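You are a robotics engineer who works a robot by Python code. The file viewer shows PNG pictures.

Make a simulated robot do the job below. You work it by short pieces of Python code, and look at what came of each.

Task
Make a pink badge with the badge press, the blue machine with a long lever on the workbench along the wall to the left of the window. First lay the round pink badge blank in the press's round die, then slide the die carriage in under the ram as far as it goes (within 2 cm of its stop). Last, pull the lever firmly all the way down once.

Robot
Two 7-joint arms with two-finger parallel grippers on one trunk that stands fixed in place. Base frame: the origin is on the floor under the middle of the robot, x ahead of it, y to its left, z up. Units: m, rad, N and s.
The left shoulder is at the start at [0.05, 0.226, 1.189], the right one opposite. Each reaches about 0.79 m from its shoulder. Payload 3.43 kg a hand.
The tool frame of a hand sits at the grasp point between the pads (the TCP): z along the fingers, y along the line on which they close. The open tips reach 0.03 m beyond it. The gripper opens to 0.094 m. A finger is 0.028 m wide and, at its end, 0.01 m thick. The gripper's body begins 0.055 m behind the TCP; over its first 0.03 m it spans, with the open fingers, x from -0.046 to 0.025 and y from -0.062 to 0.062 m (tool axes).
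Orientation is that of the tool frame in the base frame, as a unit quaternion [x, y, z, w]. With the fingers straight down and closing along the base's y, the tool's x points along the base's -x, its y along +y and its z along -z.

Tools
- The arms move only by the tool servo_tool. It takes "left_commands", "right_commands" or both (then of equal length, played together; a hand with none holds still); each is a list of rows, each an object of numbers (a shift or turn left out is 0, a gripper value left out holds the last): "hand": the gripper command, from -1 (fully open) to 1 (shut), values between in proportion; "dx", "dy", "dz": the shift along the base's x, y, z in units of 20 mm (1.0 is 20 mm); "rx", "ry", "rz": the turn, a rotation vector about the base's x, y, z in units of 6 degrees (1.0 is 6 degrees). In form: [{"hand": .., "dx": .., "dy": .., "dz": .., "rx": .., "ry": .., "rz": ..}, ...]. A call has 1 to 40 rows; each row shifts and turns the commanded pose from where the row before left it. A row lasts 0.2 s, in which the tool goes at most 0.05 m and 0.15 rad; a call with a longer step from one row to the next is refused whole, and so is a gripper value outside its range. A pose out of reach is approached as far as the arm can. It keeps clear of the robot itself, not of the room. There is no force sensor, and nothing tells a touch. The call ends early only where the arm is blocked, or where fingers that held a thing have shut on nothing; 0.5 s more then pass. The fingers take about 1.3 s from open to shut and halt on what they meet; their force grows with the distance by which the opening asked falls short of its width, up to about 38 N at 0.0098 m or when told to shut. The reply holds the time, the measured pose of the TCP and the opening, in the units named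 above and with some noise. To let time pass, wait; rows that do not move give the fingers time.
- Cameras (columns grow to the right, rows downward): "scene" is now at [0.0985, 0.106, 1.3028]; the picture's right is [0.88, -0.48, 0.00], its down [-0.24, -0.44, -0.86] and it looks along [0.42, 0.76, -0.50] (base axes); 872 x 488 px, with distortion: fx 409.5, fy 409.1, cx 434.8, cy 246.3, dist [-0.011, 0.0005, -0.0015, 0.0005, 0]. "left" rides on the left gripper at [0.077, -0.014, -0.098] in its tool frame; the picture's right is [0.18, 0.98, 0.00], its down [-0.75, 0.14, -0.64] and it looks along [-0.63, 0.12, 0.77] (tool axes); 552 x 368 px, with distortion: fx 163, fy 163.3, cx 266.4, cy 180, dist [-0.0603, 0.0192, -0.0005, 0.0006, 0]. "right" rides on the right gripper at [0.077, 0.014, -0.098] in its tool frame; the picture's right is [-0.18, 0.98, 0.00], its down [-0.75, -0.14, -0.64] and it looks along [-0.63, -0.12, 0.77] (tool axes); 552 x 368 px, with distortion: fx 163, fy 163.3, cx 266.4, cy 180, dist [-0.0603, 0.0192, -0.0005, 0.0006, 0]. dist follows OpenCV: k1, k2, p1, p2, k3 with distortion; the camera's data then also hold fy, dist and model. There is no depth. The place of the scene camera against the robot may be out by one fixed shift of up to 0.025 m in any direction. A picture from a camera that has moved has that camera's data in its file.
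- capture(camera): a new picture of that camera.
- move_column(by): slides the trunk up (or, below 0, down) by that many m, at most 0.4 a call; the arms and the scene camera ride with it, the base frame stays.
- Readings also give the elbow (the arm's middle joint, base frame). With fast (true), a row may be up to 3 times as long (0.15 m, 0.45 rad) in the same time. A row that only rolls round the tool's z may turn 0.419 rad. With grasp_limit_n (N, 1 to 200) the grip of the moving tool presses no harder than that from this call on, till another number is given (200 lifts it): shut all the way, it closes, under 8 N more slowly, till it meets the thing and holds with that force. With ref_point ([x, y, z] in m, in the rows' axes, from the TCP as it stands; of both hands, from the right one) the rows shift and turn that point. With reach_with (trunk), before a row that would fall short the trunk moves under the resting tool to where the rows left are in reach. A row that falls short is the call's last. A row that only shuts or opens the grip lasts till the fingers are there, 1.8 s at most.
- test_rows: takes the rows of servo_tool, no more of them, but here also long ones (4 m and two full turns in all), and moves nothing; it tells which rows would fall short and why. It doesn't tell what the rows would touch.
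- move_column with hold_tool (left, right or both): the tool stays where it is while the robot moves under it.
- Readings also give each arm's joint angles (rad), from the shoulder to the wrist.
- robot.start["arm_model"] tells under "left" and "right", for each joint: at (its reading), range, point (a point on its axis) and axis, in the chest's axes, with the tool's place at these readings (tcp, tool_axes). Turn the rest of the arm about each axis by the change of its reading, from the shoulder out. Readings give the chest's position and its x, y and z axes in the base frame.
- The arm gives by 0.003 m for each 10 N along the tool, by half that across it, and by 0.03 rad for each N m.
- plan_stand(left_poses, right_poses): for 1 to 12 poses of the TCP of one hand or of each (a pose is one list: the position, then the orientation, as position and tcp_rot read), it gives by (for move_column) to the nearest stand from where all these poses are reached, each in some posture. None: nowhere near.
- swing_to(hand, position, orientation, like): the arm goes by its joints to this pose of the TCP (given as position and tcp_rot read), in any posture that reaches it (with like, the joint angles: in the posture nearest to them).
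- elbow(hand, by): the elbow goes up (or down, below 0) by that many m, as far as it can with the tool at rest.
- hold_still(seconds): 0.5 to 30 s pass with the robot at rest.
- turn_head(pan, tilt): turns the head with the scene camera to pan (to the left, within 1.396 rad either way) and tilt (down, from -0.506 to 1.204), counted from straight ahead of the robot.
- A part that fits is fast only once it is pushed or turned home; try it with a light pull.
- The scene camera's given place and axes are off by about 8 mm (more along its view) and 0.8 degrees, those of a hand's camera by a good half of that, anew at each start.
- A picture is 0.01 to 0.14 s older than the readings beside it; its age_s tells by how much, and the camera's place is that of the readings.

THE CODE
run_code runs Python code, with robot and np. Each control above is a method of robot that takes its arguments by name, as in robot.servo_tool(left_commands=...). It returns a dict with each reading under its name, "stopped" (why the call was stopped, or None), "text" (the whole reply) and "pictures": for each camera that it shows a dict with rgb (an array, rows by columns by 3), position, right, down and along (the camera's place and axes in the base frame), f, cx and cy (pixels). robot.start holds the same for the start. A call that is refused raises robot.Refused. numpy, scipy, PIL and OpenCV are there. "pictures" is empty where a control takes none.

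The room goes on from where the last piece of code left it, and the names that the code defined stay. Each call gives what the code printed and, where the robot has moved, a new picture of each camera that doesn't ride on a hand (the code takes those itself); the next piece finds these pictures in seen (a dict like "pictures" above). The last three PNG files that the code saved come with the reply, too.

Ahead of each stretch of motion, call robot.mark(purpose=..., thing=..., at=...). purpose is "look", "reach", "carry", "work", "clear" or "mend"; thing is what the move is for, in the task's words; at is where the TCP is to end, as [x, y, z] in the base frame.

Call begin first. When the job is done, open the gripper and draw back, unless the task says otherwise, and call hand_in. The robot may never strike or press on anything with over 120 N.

Request:
begin()

```text
The code runs in /workdir/runs/start0.
time_s: 0.0
left_position: [0.2014, 0.2811, 1.3251]
left_tcp_rot: [0.0, 1.0, 0.0, 0.001]
left_finger_gap: 0.0944
left_joint angles: [0.255, 2.192, 0.7, 1.97, -0.506, 2.011, -2.321]
left_elbow: [0.0158, 0.4655, 1.373]
right_position: [0.3421, 0.0533, 1.2317]
right_tcp_rot: [0.001, 1.0, 0.001, 0.0]
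right_finger_gap: 0.0939
right_joint angles: [2.049, 0.068, -1.339, 1.494, -1.098, 1.843, -1.593]
right_elbow: [0.3154, -0.2262, 1.3337]
trunk travel left (down, up): [-0.217, 0.05]
chest position: [-0.0004, -0.0007, 1.1886]
chest axes: [[1.0, -0.0004, 0.0], [0.0004, 1.0, 0.0], [0.0, 0.0, 1.0]]
head pan, tilt: [1.066, 0.527]
at 0 s; pictures: scene
```

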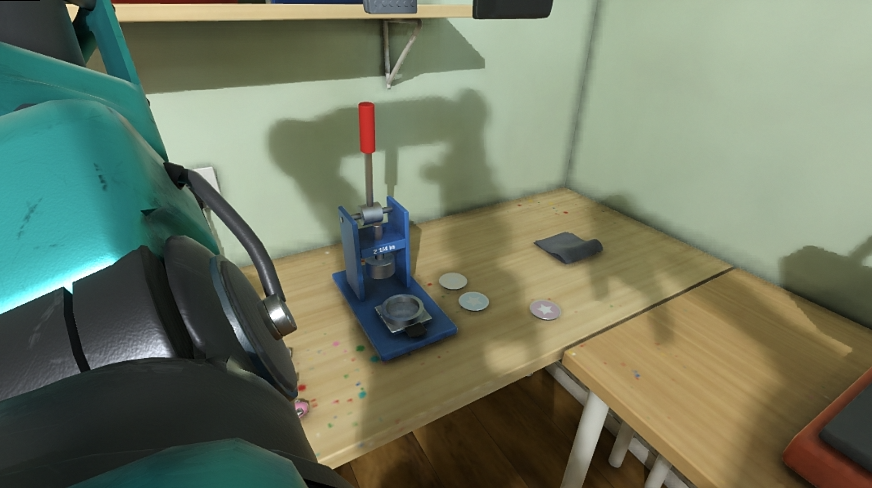

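```python
import numpy as np, cv2
from PIL import Image
print({k:v for k,v in robot.start.items() if k not in('pictures',)})
P={}
for c in ['scene','left','right']:
    r=robot.capture(camera=c)
    P[c]=r['pictures'][c]
    print(c,{k:v for k,v in P[c].items() if k!='rgb'})
def up(p,name,box=None,s=2):
    im=Image.fromarray(p['rgb'])
    if box: im=im.crop(box)
    im.resize((int(im.width*s),int(im.height*s)),Image.BICUBIC).save(name)
up(P['scene'],'a.png',(280,80,620,440),3.5)
up(P['left'],'b.png');up(P['right'],'c.png')
```

```text
{'stopped': None, 'text': 'time_s: 0.0\nleft_position: [0.2014, 0.2811, 1.3251]\nleft_tcp_rot: [0.0, 1.0, 0.0, 0.001]\nleft_finger_gap: 0.0944\nleft_joint angles: [0.255, 2.192, 0.7, 1.97, -0.506, 2.011, -2.321]\nleft_elbow: [0.0158, 0.4655, 1.373]\nright_position: [0.3421, 0.0533, 1.2317]\nright_tcp_rot: [0.001, 1.0, 0.001, 0.0]\nright_finger_gap: 0.0939\nright_joint angles: [2.049, 0.068, -1.339, 1.494, -1.098, 1.843, -1.593]\nright_elbow: [0.3154, -0.2262, 1.3337]\ntrunk travel left (down, up): [-0.217, 0.05]\nchest position: [-0.0004, -0.0007, 1.1886]\nchest axes: [[1.0, -0.0004, 0.0], [0.0004, 1.0, 0.0], [0.0, 0.0, 1.0]]\nhead pan, tilt: [1.066, 0.527]', 'time_s': 0.0, 'left_position': [0.2014, 0.2811, 1.3251], 'left_tcp_rot': [0.0, 1.0, 0.0, 0.001], 'left_finger_gap': 0.0944, 'left_joint angles': [0.255, 2.192, 0.7, 1.97, -0.506, 2.011, -2.321], 'left_elbow': [0.0158, 0.4655, 1.373], 'right_position': [0.3421, 0.0533, 1.2317], 'right_tcp_rot': [0.001, 1.0, 0.001, 0.0], 'right_finger_gap': 0.0939, 'right_joint angles': [2.049, 0.068, -1.339, 1.494, -1.098, 1.843, -1.593], 'right_elbow': [0.3154, -0.2262, 1.3337], 'trunk travel left (down, up)': [-0.217, 0.05], 'chest position': [-0.0004, -0.0007, 1.1886], 'chest axes': [[1.0, -0.0004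, 0.0], [0.0004, 1.0, 0.0], [0.0, 0.0, 1.0]], 'head pan, tilt': [1.066, 0.527], 'arm_model': {'left': {'at': [0.25447, 2.19213, 0.70058, 1.97083, -0.50667, 2.00992, -2.32111], 'range': [[-1.15192, 2.96706], [-0.40143, 2.56563], [-2.56563, 2.56563], [0.03491, 2.51327], [-2.86234, 2.86234], [-2.00713, 2.00713], [-3.00197, 3.00197]], 'point': [[0.05, 0.1612, 0.0], [0.05, 0.2256, 0.0], [0.0366, 0.2997, 0.0513], [0.0176, 0.4651, 0.1851], [0.0777, 0.4149, 0.241], [0.201, 0.2825, 0.326], [0.201, 0.2825, 0.271]], 'axis': [[0.0, -1.0, 0.0], [0.9678, 0.0, 0.2518], [0.1466, -0.8131, -0.5634], [0.7804, 0.445, -0.4392], [-0.6169, 0.6623, -0.4252], [0.7317, 0.6816, 0.0], [0.0, 0.0, 1.0]], 'slides': [False, False, False, False, False, False, False], 'tcp': [0.201, 0.2825, 0.136], 'tool_axes': [[-1.0, 0.0004, 0.0], [0.0004, 1.0, 0.0], [0.0, 0.0, -1.0]]}, 'right': {'at': [2.04867, 0.06842, -1.33919, 1.49365, -1.09729, 1.8422, -1.59279], 'range': [[-1.15192, 2.96706], [-0.40143, 2.56563], [-2.56563, 2.56563], [0.03491, 2.51327], [-2.86234, 2.86234], [-2.00713, 2.00713], [-3.00197, 3.00197]], 'point': [[0.05, -0.1612, 0.0], [0.05, -0.2256, 0.0], [0.1307, -0.2318, 0.0418], [0.3182, -0.227, 0.1441], [0.338, -0.1392, 0.1782], [0.3424, 0.0533, 0.232], [0.3424, 0.0533, 0.177]], 'axis': [[0.0, -1.0, 0.0], [0.4599, 0.0, -0.888], [0.8859, -0.0683, 0.4588], [-0.4615, -0.229, 0.8571], [0.0219, 0.9629, 0.2691], [-0.9997, 0.0228, -0.0002], [0.0002, 0.001, -1.0]], 'slides': [False, False, False, False, False, False, False], 'tcp': [0.3424, 0.0534, 0.042], 'tool_axes': [[-1.0, 0.0008, -0.0002], [0.0008, 1.0, 0.001], [0.0002, 0.001, -1.0]]}}}
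scene {'position': array([0.0985, 0.106 , 1.3028]), 'right': array([ 0.8755, -0.4832,  0.    ]), 'down': array([-0.2427, -0.4398, -0.8647]), 'along': array([ 0.4178,  0.757 , -0.5023]), 'f': 409.5, 'cx': 434.8, 'cy': 246.3, 'fy': 409.1, 'dist': array([-0.011 ,  0.0005, -0.0015,  0.0005,  0.    ]), 'model': 'radial', 'age_s': 0.036}
left {'position': array([0.1233, 0.2668, 1.4241]), 'right': array([-1.832e-01,  9.831e-01, -5.000e-04]), 'down': array([0.7534, 0.1408, 0.6423]), 'along': array([ 0.6315,  0.1173, -0.7664]), 'f': 163.0, 'cx': 266.4, 'cy': 180.0, 'fy': 163.3, 'dist': array([-0.0603,  0.0192, -0.0005,  0.0006,  0.    ]), 'model': 'radial', 'age_s': 0.044}
right {'position': array([0.2658, 0.0682, 1.3279]), 'right': array([0.1869, 0.9824, 0.0018]), 'down': array([ 0.7529, -0.1444,  0.642 ]), 'along': array([ 0.631 , -0.1186, -0.7667]), 'f': 163.0, 'cx': 266.4, 'cy': 180.0, 'fy': 163.3, 'dist': array([-0.0603,  0.0192, -0.0005,  0.0006,  0.    ]), 'model': 'radial', 'age_s': 0.019}
at 0 s; pictures: a.png, b.png, c.png
```

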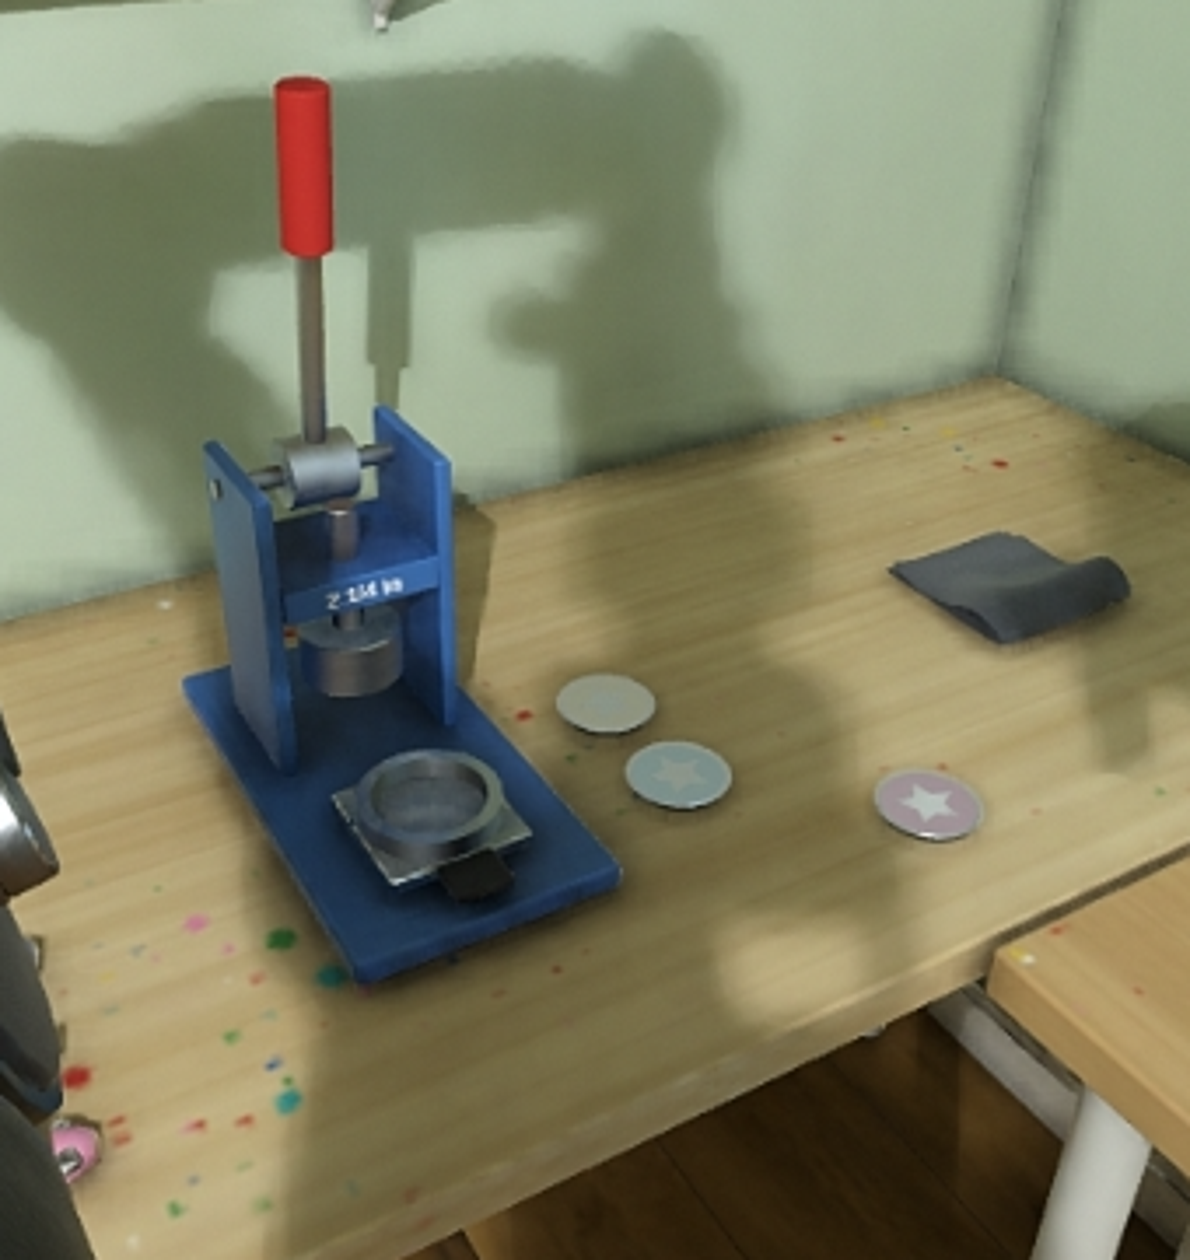

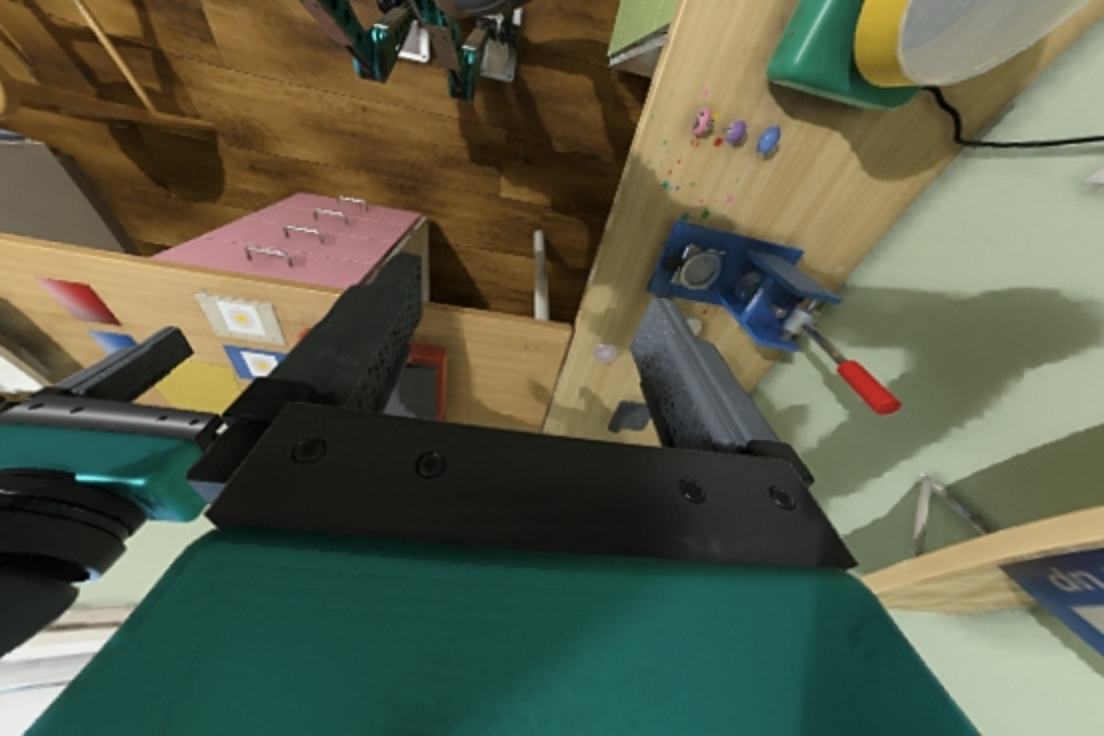

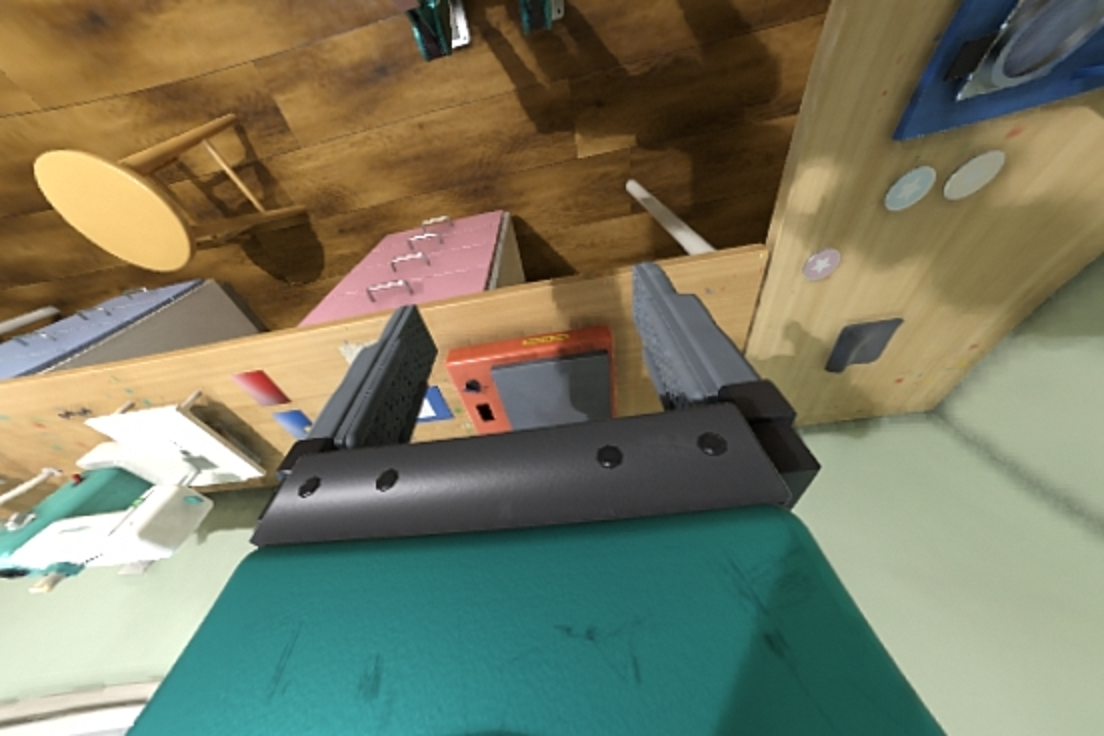

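```python
from scipy.spatial.transform import Rotation as Rot
from scipy.optimize import least_squares
def K(p): return np.array([[p['f'],0,p['cx']],[0,p.get('fy',p['f']),p['cy']],[0,0,1.]])
def Rm(p): return np.array([p['right'],p['down'],p['along']],float)
def ray(p,uv):
    n=cv2.undistortPointsIter(np.array([[uv]],float),K(p),np.array(p['dist'],float),None,None,(3,100,1e-9))[0,0]
    d=Rm(p).T@np.array([n[0],n[1],1]); return np.array(p['position'],float),d/np.linalg.norm(d)
def proj(p,X):
    X=np.atleast_2d(np.array(X,float)); c=(X-p['position'])@Rm(p).T
    return cv2.projectPoints(c,np.zeros(3),np.zeros(3),K(p),np.array(p['dist'],float))[0][:,0]
def tri(*obs):
    A=np.zeros((3,3));b=np.zeros(3)
    for p,uv in obs:
        o,d=ray(p,uv);M=np.eye(3)-np.outer(d,d);A+=M;b+=M@o
    X=np.linalg.solve(A,b)
    return X.round(4),[ (proj(p,X)[0]-uv).round(1).tolist() for p,uv in obs]
def onz(p,uv,z):
    o,d=ray(p,uv); return (o+d*(z-o[2])/d[2]).round(4)
from PIL import ImageDraw
def zoom(p,name,box,s=6,pts=None,step=10):
    im=Image.fromarray(p['rgb']).crop(box)
    im=im.resize((im.width*s,im.height*s),Image.BICUBIC); d=ImageDraw.Draw(im)
    for u in range((box[0]//step+1)*step,box[2],step):
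        x=(u-box[0]+.5)*s; d.line([x,0,x,6],fill='yellow'); d.text((x-8,7),str(u),fill='yellow')
    for v in range((box[1]//step+1)*step,box[3],step):
        y=(v-box[1]+.5)*s; d.line([0,y,6,y],fill='yellow'); d.text((8,y-5),str(v),fill='yellow')
    if pts is not None:
        for u,v in pts:
            x=(u-box[0]+.5)*s;y=(v-box[1]+.5)*s; d.ellipse([x-1.5,y-1.5,x+1.5,y+1.5],fill='magenta')
    im.save(name)
zoom(P['scene'],'a.png',(320,180,480,370),6)
zoom(P['left'],'b.png',(280,90,470,220),6)
zoom(P['right'],'c.png',(380,0,552,160),6)
```

```text
at 0 s; pictures: a.png, b.png, c.png
```

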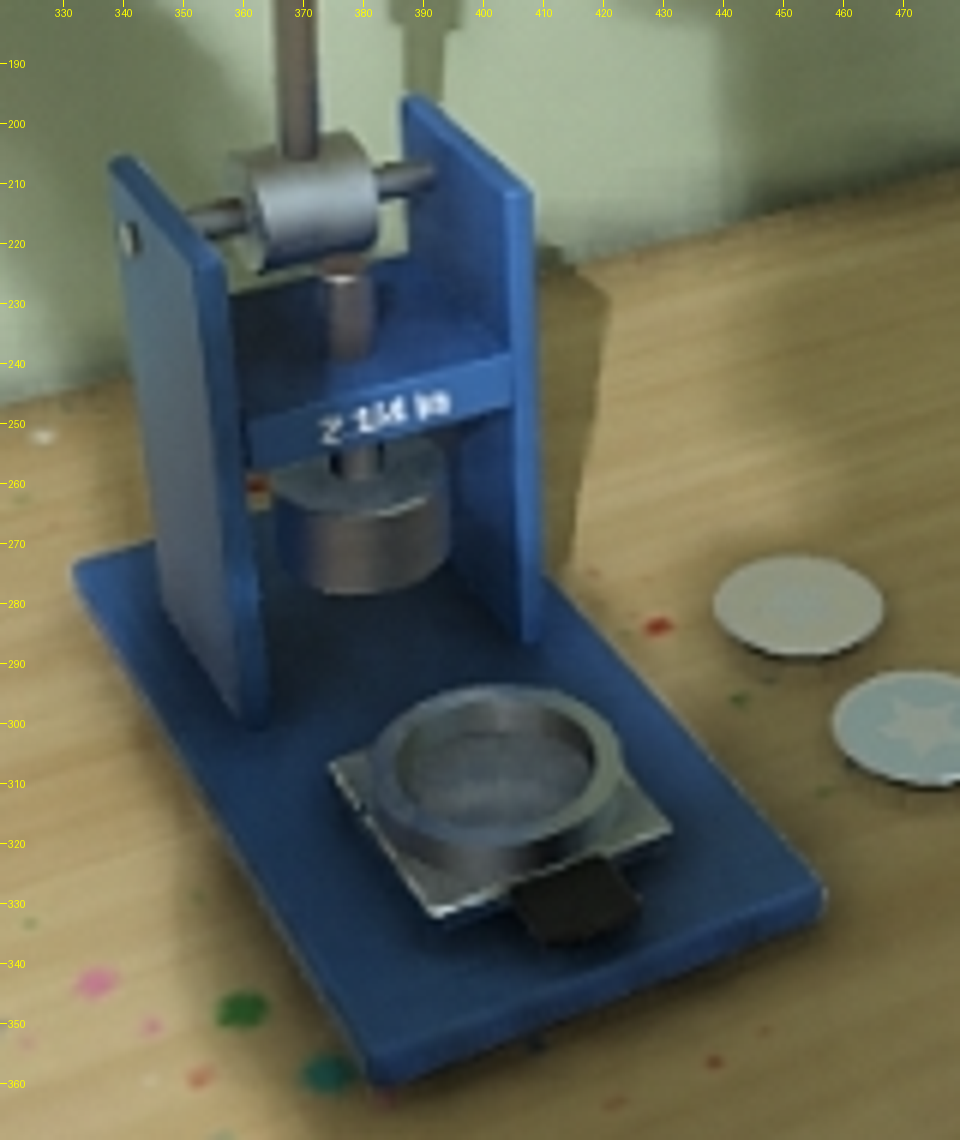

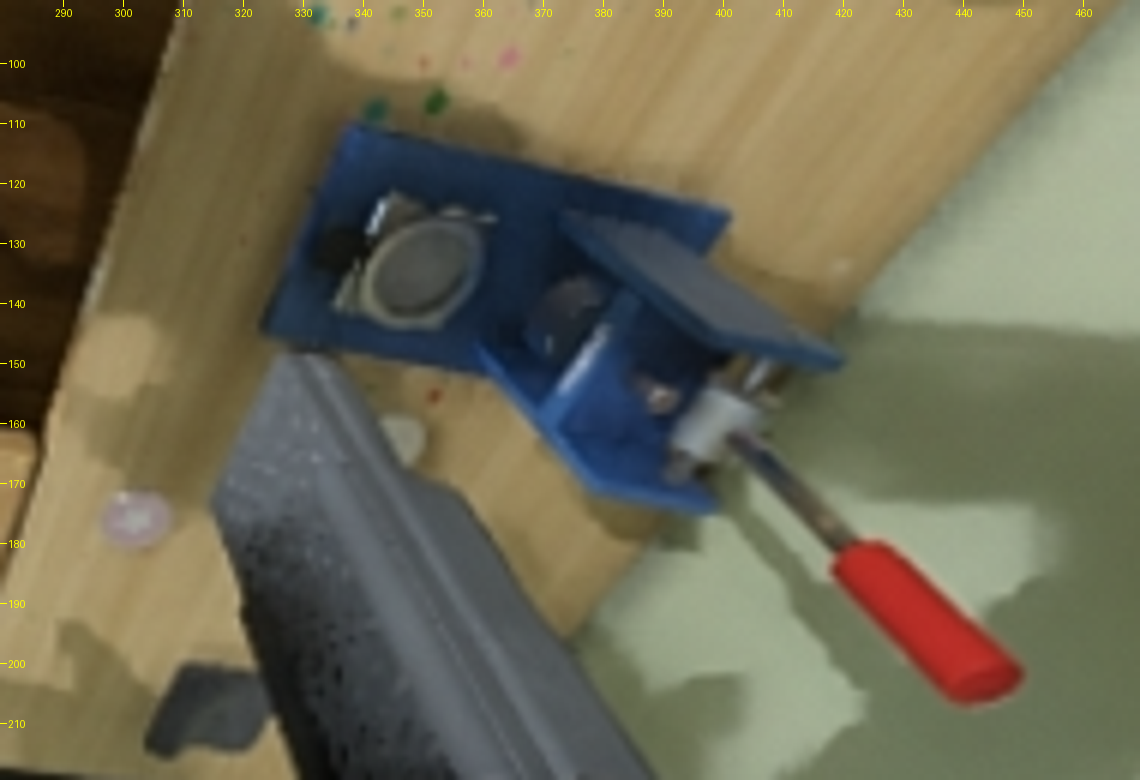

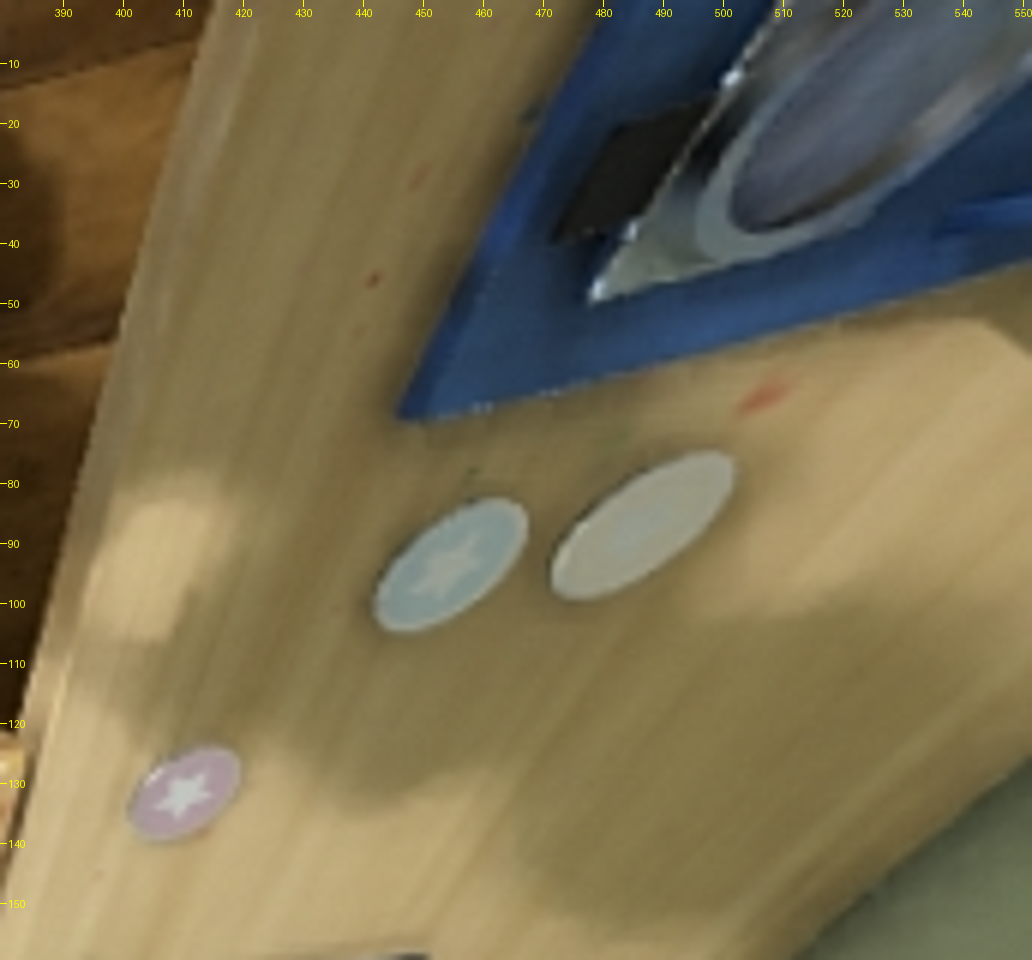

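```python
S,L,R_=P['scene'],P['left'],P['right']
pts={
'pink':[(S,(545.2,309.2)),(L,(302.1,175.9)),(R_,(410.1,131.8))],
'blue':[(S,(473.5,300.7)),(R_,(454.2,94))],
'white':[(S,(452.7,280.3)),(R_,(486,87.5))],
'reddot':[(S,(429.1,283.8)),(L,(351.8,155.4)),(R_,(506.8,65.4))],
'reddot2':[(S,(438.4,356.5)),(L,(319.8,129.6)),(R_,(441.8,45.8))],
'green':[(S,(360,347.7)),(L,(352,106.3))],
'teal':[(S,(374,358.3)),(L,(342,107.6))],
'pinkdot':[(S,(335.5,343.2)),(L,(364.2,99))],
'baseFR':[(S,(457,327)),(L,(323.5,145)),(R_,(450,69.3))],
'baseFL':[(S,(382,355.5)),(L,(337.8,110.5))],
'baseBL':[(S,(331.6,274)),(L,(401.4,125))],
'carFR':[(S,(431.5,317.5)),(L,(335,141)),(R_,(477.5,49.5))],
'carFL':[(S,(392,332)),(L,(344,121.5))],
'carBL':[(S,(374.3,307)),(L,(362.2,125.8))],
'die':[(S,(402.2,306.5)),(L,(349.9,135))],
'levertop':[(S,(366.2,104)),(L,(443.8,202.8))],
'leverred0':[(S,(367.2,150.5)),(L,(422.8,182.7))],
'hub':[(S,(371.5,213)),(L,(398.7,160.5))],
'sideLtopF':[(S,(354,223)),(L,(398,145))],
'sideLtopB':[(S,(339.5,206)),(L,(420,150))],
'sideRtopF':[(S,(406,211.5)),(L,(379,170.5))],
'sideRtopB':[(S,(388,195.5)),(L,(398.5,174))],
}
for k,v in pts.items(): print(k,*tri(*v))
zoom(S,'a.png',(510,285,580,335),12)
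```

```text
pink [0.5773 0.5292 0.8051] [[3.6, 5.0], [0.3, 0.3], [3.6, -0.4]]
blue [0.4781 0.6272 0.7961] [[2.1, 4.7], [5.0, -0.3]]
white [0.4779 0.7065 0.7966] [[1.9, 4.4], [6.3, -0.6]]
reddot [0.4281 0.717  0.7972] [[2.5, 4.9], [0.2, 0.3], [8.5, -2.3]]
reddot2 [0.3429 0.5266 0.7981] [[2.9, 6.2], [0.2, 0.6], [6.1, -2.3]]
green [0.2273 0.5909 0.8306] [[-0.6, 0.2], [-0.2, 0.3]]
teal [0.2384 0.5578 0.8311] [[-0.6, 0.2], [-0.2, 0.3]]
pinkdot [0.1965 0.6215 0.8291] [[-0.4, 0.1], [-0.1, 0.2]]
baseFR [0.3993 0.5621 0.8116] [[2.3, 5.3], [0.1, 0.7], [5.3, -1.6]]
baseFL [0.2458 0.5383 0.8509] [[-0.2, 0.1], [-0.1, 0.1]]
baseBL [0.2468 0.802  0.8429] [[0.2, -0.0], [0.1, -0.1]]
carFR [0.3678 0.5969 0.8199] [[2.5, 5.4], [0.1, 0.3], [7.5, -2.2]]
carFL [0.2773 0.5753 0.8544] [[-1.0, 0.3], [-0.3, 0.4]]
carBL [0.2776 0.6495 0.8536] [[-0.3, 0.1], [-0.1, 0.1]]
die [0.3163 0.6169 0.8626] [[-0.3, 0.1], [-0.1, 0.1]]
levertop [0.3217 0.7317 1.1755] [[-0.7, 0.1], [-0.4, 0.4]]
leverred0 [0.3204 0.7374 1.1014] [[0.1, -0.0], [0.1, -0.0]]
hub [0.3235 0.7493 0.9825] [[0.5, -0.1], [0.2, -0.2]]
sideLtopF [0.2688 0.6867 1.003 ] [[-0.6, 0.1], [-0.2, 0.3]]
sideLtopB [0.2711 0.7706 0.9991] [[-0.3, 0.1], [-0.1, 0.2]]
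sideRtopF [0.3643 0.6908 1.0001] [[-0.1, 0.0], [-0.0, 0.1]]
sideRtopB [0.3629 0.7647 1.0027] [[0.0, -0.0], [0.0, -0.0]]
at 0 s; pictures: a.png
```

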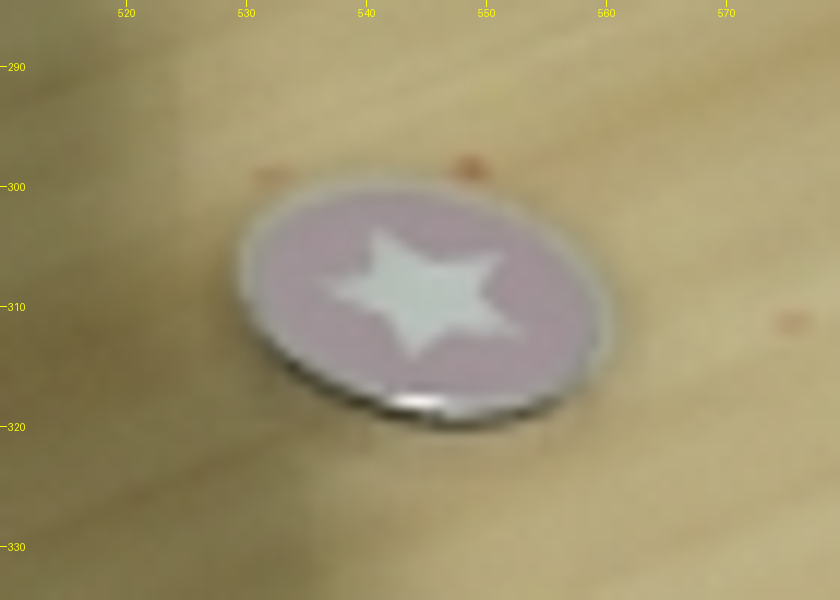

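```python
def adj(p,e):
    # e: 3 shift in cam axes, 3 rotation in cam axes
    q=dict(p); Rr=Rm(p); u,_,vt=np.linalg.svd(Rr); Rr=u@vt
    q['position']=np.array(p['position'])+Rr.T@e[:3]
    R2=Rot.from_rotvec(e[3:6]).as_matrix()@Rr
    q['right'],q['down'],q['along']=R2
    return q
S['n']='scene';L['n']='left';R_['n']='right'
sig={'scene':np.array([.008,.008,.012,.012,.012,.012]),'left':np.array([.003,.003,.005,.006,.006,.006]),'right':np.array([.003,.003,.005,.006,.006,.006])}
names=list(pts)
tab=['reddot','reddot2','green','teal','pinkdot']
def run_ba():
    X0=np.array([tri(*pts[k])[0] for k in names])
    def f(x):
        E={n:x[6*i:6*i+6] for i,n in enumerate(sig)}; zt=x[18]; X=dict(zip(names,x[19:].reshape(-1,3)))
        r=[E[n]/sig[n] for n in sig]
        C={id(p):adj(p,E[p['n']]) for p in (S,L,R_)}
        for k in names:
            for p,uv in pts[k]: r.append((proj(C[id(p)],X[k])[0]-uv)/(0.4 if k in tab+['pink','blue','white'] else 1.0))
        r.append([(X[k][2]-zt)/.0005 for k in tab]); r.append([(X[k][2]-zt-.004)/.001 for k in ['pink','blue','white']])
        for g in (['baseFR','baseFL','baseBL'],['carFR','carFL','carBL'],['sideLtopF','sideLtopB','sideRtopF','sideRtopB']):
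            r.append([(X[k][2]-X[g[0]][2])/.001 for k in g[1:]])
        return np.concatenate(r)
    s=least_squares(f,np.r_[np.zeros(18),.81,X0.ravel()],x_scale=.01)
    return s
s=run_ba(); cov=np.linalg.inv(s.jac.T@s.jac); sd=np.sqrt(np.diag(cov))
print(s.cost,s.x[:18].reshape(3,6).round(4),s.x[18],sd[18])
for i,k in enumerate(names): print(k,s.x[19+3*i:22+3*i].round(4),sd[19+3*i:22+3*i].round(4))
S2=adj(S,s.x[:6]);zt=s.x[18]
print(np.linalg.norm(onz(S2,(529.2,306.5),zt+.004)-onz(S2,(560.6,311.5),zt+.004)))
```

```text
4.802113078171634 [[ 0.0007  0.0071 -0.0082  0.0076 -0.0043  0.0011]
 [ 0.0004  0.0002  0.0034 -0.0004 -0.0017  0.0017]
 [ 0.0002  0.0005 -0.0039 -0.0024 -0.0018 -0.0031]] 0.787194541683839 0.015801333794472884
pink [0.5852 0.5349 0.7913] [0.0116 0.0107 0.0158]
blue [0.4778 0.6249 0.7913] [0.0089 0.013  0.0158]
white [0.4779 0.7054 0.7913] [0.009  0.015  0.0158]
reddot [0.4309 0.7225 0.7871] [0.0079 0.0153 0.0158]
reddot2 [0.3445 0.5304 0.7872] [0.0058 0.0104 0.0158]
green [0.235  0.6145 0.7872] [0.0042 0.0126 0.0158]
teal [0.2471 0.5795 0.7872] [0.0043 0.0117 0.0158]
pinkdot [0.2013 0.6458 0.7872] [0.004  0.0134 0.0158]
baseFR [0.4008 0.5638 0.8038] [0.0074 0.0121 0.016 ]
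baseFL [0.2561 0.5627 0.8038] [0.0048 0.0119 0.016 ]
baseBL [0.2542 0.8354 0.8037] [0.0053 0.0196 0.016 ]
carFR [0.3691 0.6    0.8112] [0.0066 0.0129 0.0156]
carFL [0.2899 0.5993 0.8112] [0.0053 0.0128 0.0156]
carBL [0.2891 0.6779 0.8112] [0.0054 0.0149 0.0157]
die [0.3305 0.6424 0.8215] [0.0075 0.0168 0.0181]
levertop [0.3332 0.7578 1.1602] [0.0072 0.0189 0.0078]
leverred0 [0.3317 0.7645 1.0811] [0.0072 0.0193 0.0099]
hub [0.3359 0.7803 0.9526] [0.0077 0.021  0.0142]
sideLtopF [0.2794 0.7171 0.9727] [0.0054 0.0164 0.012 ]
sideLtopB [0.2796 0.7993 0.9727] [0.0056 0.0188 0.012 ]
sideRtopF [0.3793 0.7167 0.9727] [0.0076 0.0164 0.012 ]
sideRtopB [0.3794 0.799  0.9727] [0.0077 0.0189 0.012 ]
0.059693383217907854
at 0 s; pictures: none, as the robot has not moved
```

```python
R0=Rot.from_quat([0,1,0,0])
def ori(yaw,lean,roll=0):
    # fingers down, leaning forward (toward heading yaw) by lean degrees
    return Rot.from_euler('z',yaw,degrees=True)*Rot.from_euler('y',-lean,degrees=True)*R0*Rot.from_euler('z',roll,degrees=True)
def pose(p,r): return [float(v) for v in p]+[float(v) for v in r.as_quat()]
print(ori(90,20).as_matrix().round(2))
for lean in (0,5,10,15,20):
    r=robot.plan_stand(left_poses=[pose([.58,.53,.822],ori(30,lean)),pose([.58,.53,.90],ori(30,lean)),pose([.33,.635,.86],ori(90,lean))])
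    print(lean,r['text'])
print(robot.plan_stand(left_poses=[pose([.33,.55,.84],ori(90,40)),pose([.33,.67,.84],ori(90,45)),pose([.33,.76,1.13],ori(90,45)),pose([.33,.60,.95],ori(90,60))])['text'])
```

```text
[[-0.   -1.    0.  ]
 [-0.94  0.    0.34]
 [-0.34 -0.   -0.94]]
0 by: None
5 by: None
10 by: None
15 by: -0.1
20 by: -0.1
by: 0.0
at 0 s; pictures: scene
```

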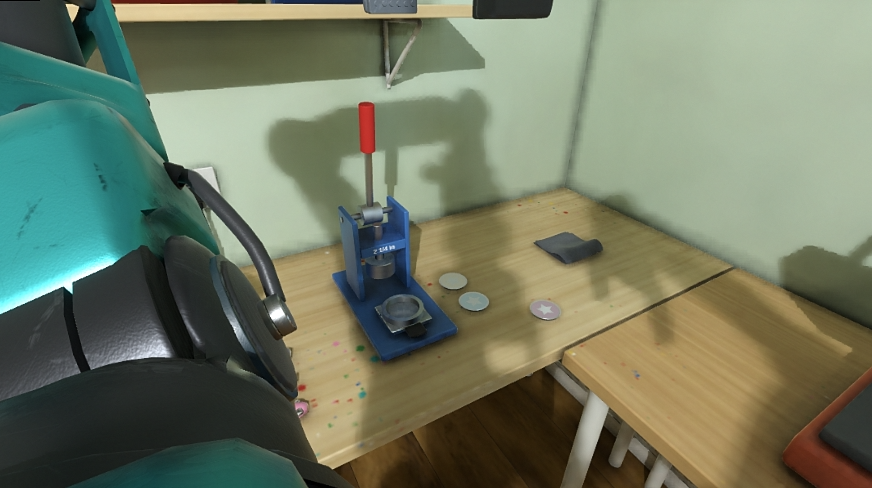

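```python
zoom(L,'a.png',(290,130,410,250),8)
zoom(L,'b.png',(110,110,230,230),8)
zoom(R_,'c.png',(290,110,410,230),8)
```

```text
at 0 s; pictures: a.png, b.png, c.png
```

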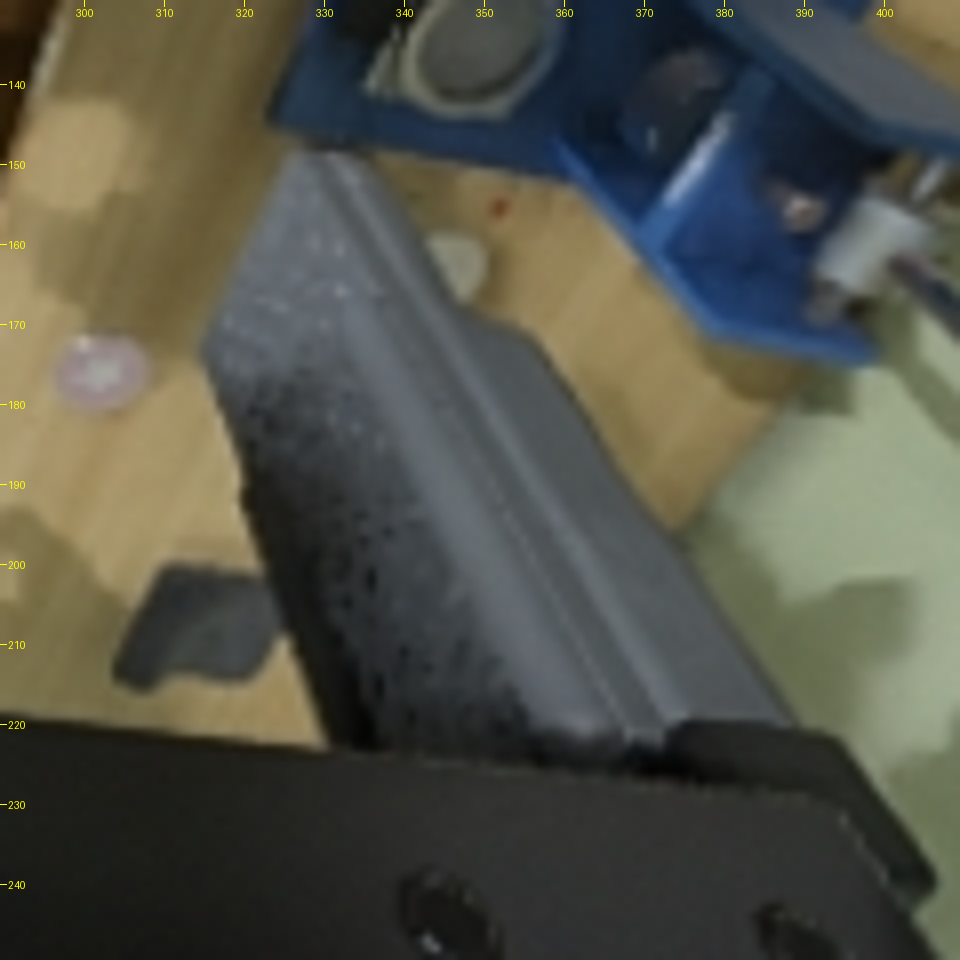

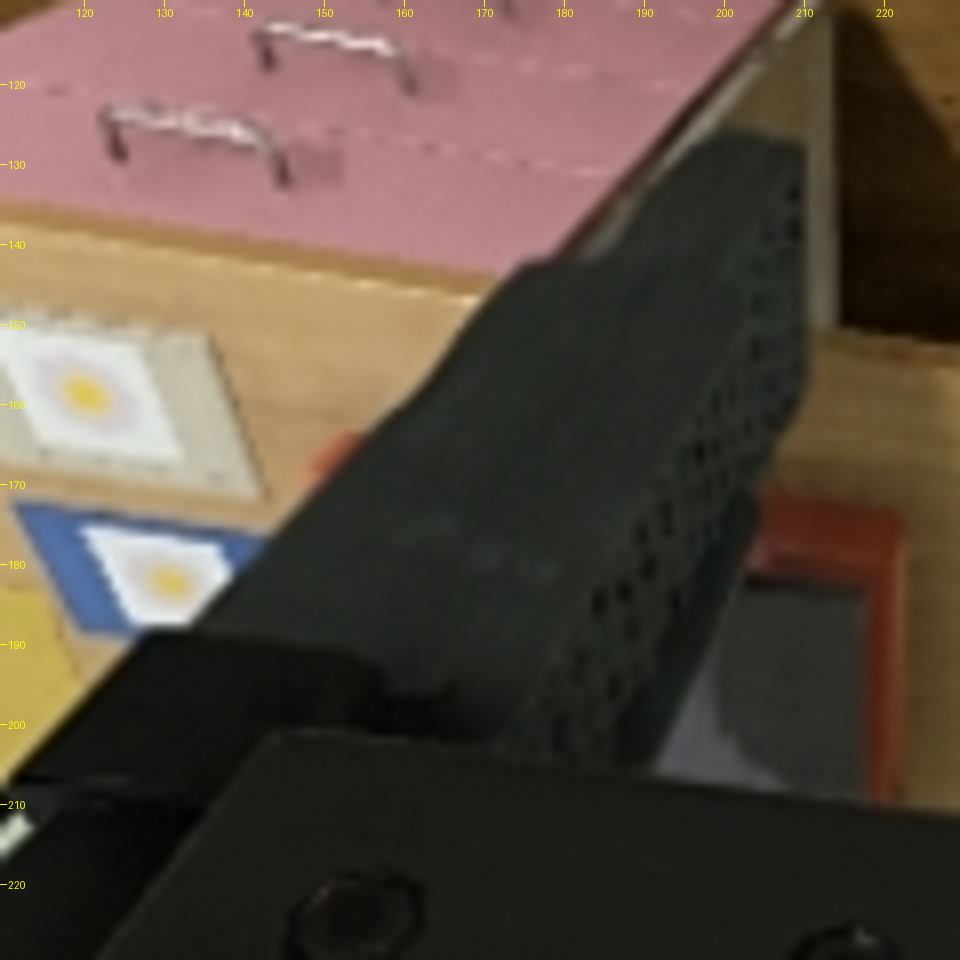

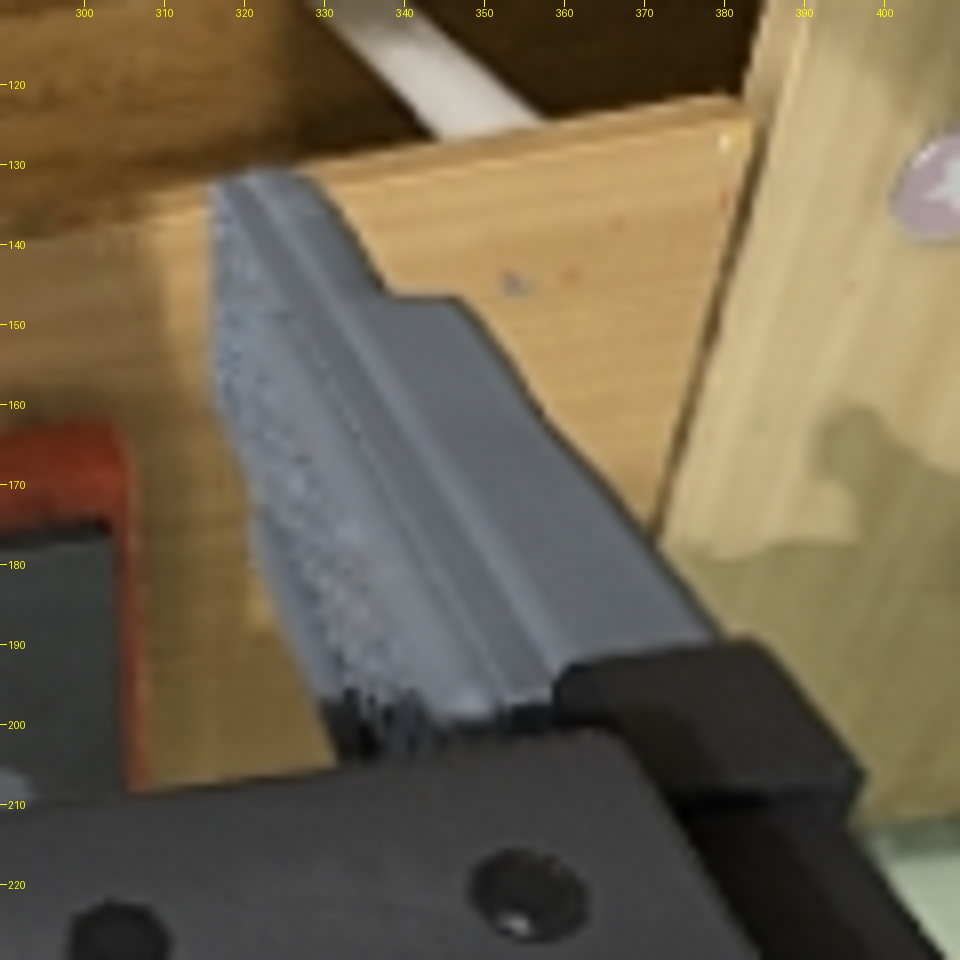

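```python
robot.mark(purpose='reach',thing='pink badge blank',at=[0.575,0.527,0.83])
st=robot.move_column(by=-0.18)
print(st['text'])
def cap(c):
    r=robot.capture(camera=c); p=r['pictures'][c]; p['n']=c
    p['rd']={k:v for k,v in r.items() if k not in('pictures','text')}
    return p
S1,L1,R1=cap('scene'),cap('left'),cap('right')
print(L1['rd'])
up(L1,'b.png');up(R1,'c.png')
```

```text
time_s: 2.8
left_position: [0.201, 0.2826, 1.1449]
left_tcp_rot: [0.0, 1.0, 0.0, 0.001]
left_finger_gap: 0.0944
left_joint angles: [0.255, 2.192, 0.702, 1.972, -0.506, 2.009, -2.32]
left_elbow: [0.0164, 0.4676, 1.1946]
right_position: [0.3424, 0.0525, 1.0522]
right_tcp_rot: [0.001, 1.0, 0.001, 0.0]
right_finger_gap: 0.0939
right_joint angles: [2.047, 0.068, -1.337, 1.494, -1.098, 1.845, -1.592]
right_elbow: [0.3167, -0.2242, 1.1554]
trunk travel left (down, up): [-0.037, 0.23]
chest position: [0.0004, -0.0005, 1.0106]
chest axes: [[1.0, 0.0, 0.0], [0.0, 1.0, 0.0], [0.0, 0.0, 1.0]]
head pan, tilt: [1.066, 0.527]
{'stopped': None, 'taken': ''}
at 3 s; pictures: scene, b.png, c.png
```

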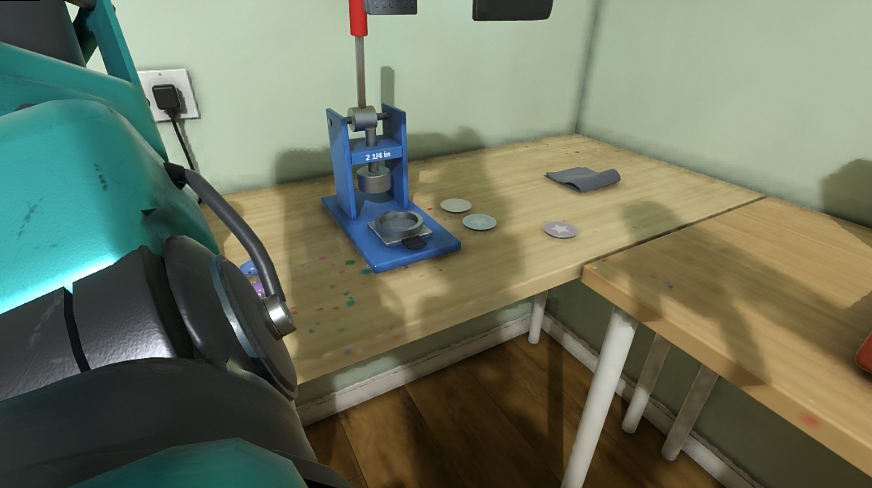

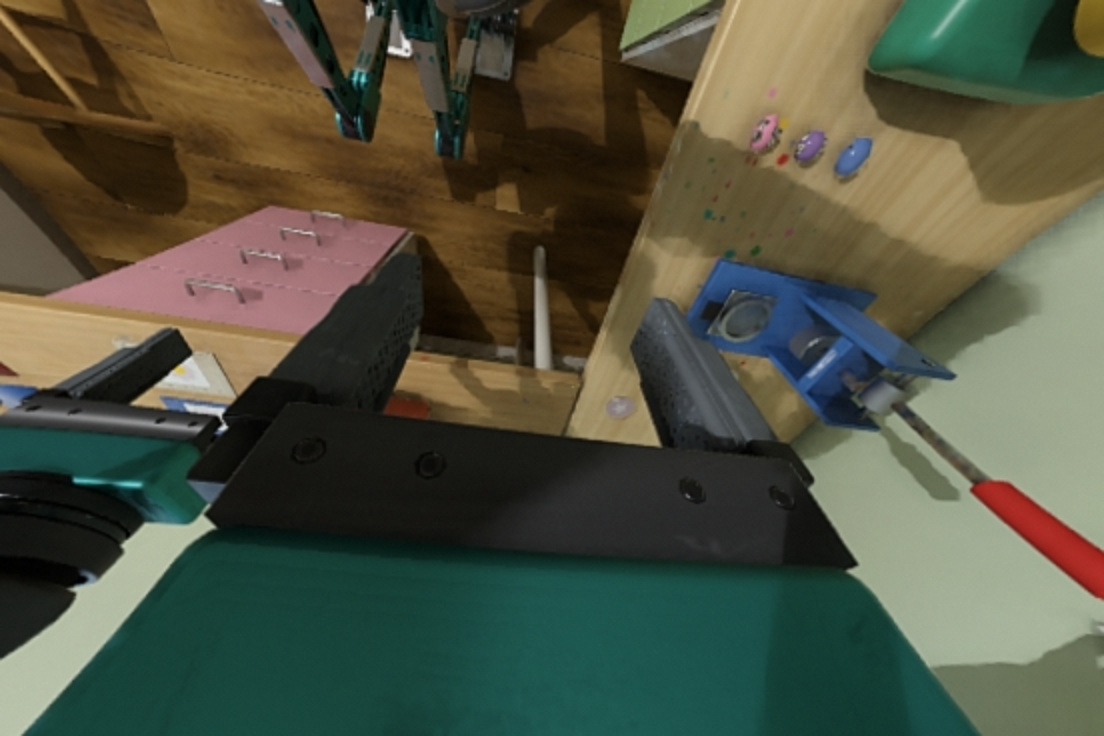

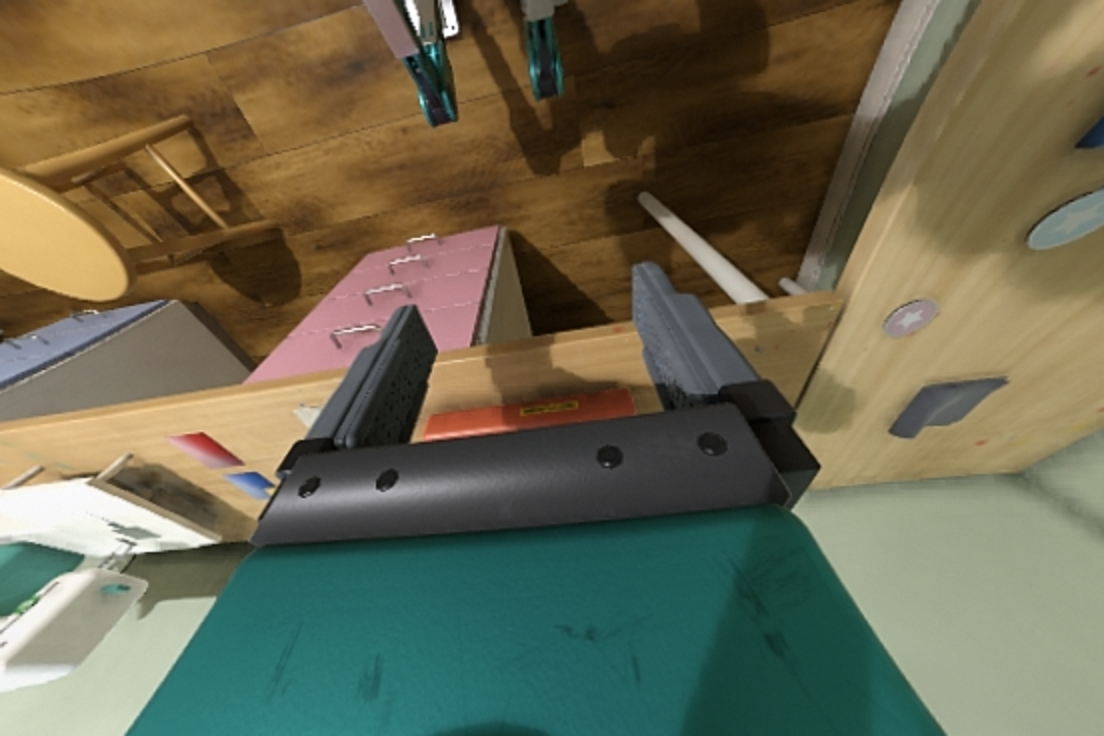

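```python
zoom(S1,'a.png',(310,90,500,285),6)
zoom(L1,'b.png',(295,95,505,255),6)
zoom(R1,'c.png',(420,20,552,180),6)
```

```text
at 3 s; pictures: a.png, b.png, c.png
```

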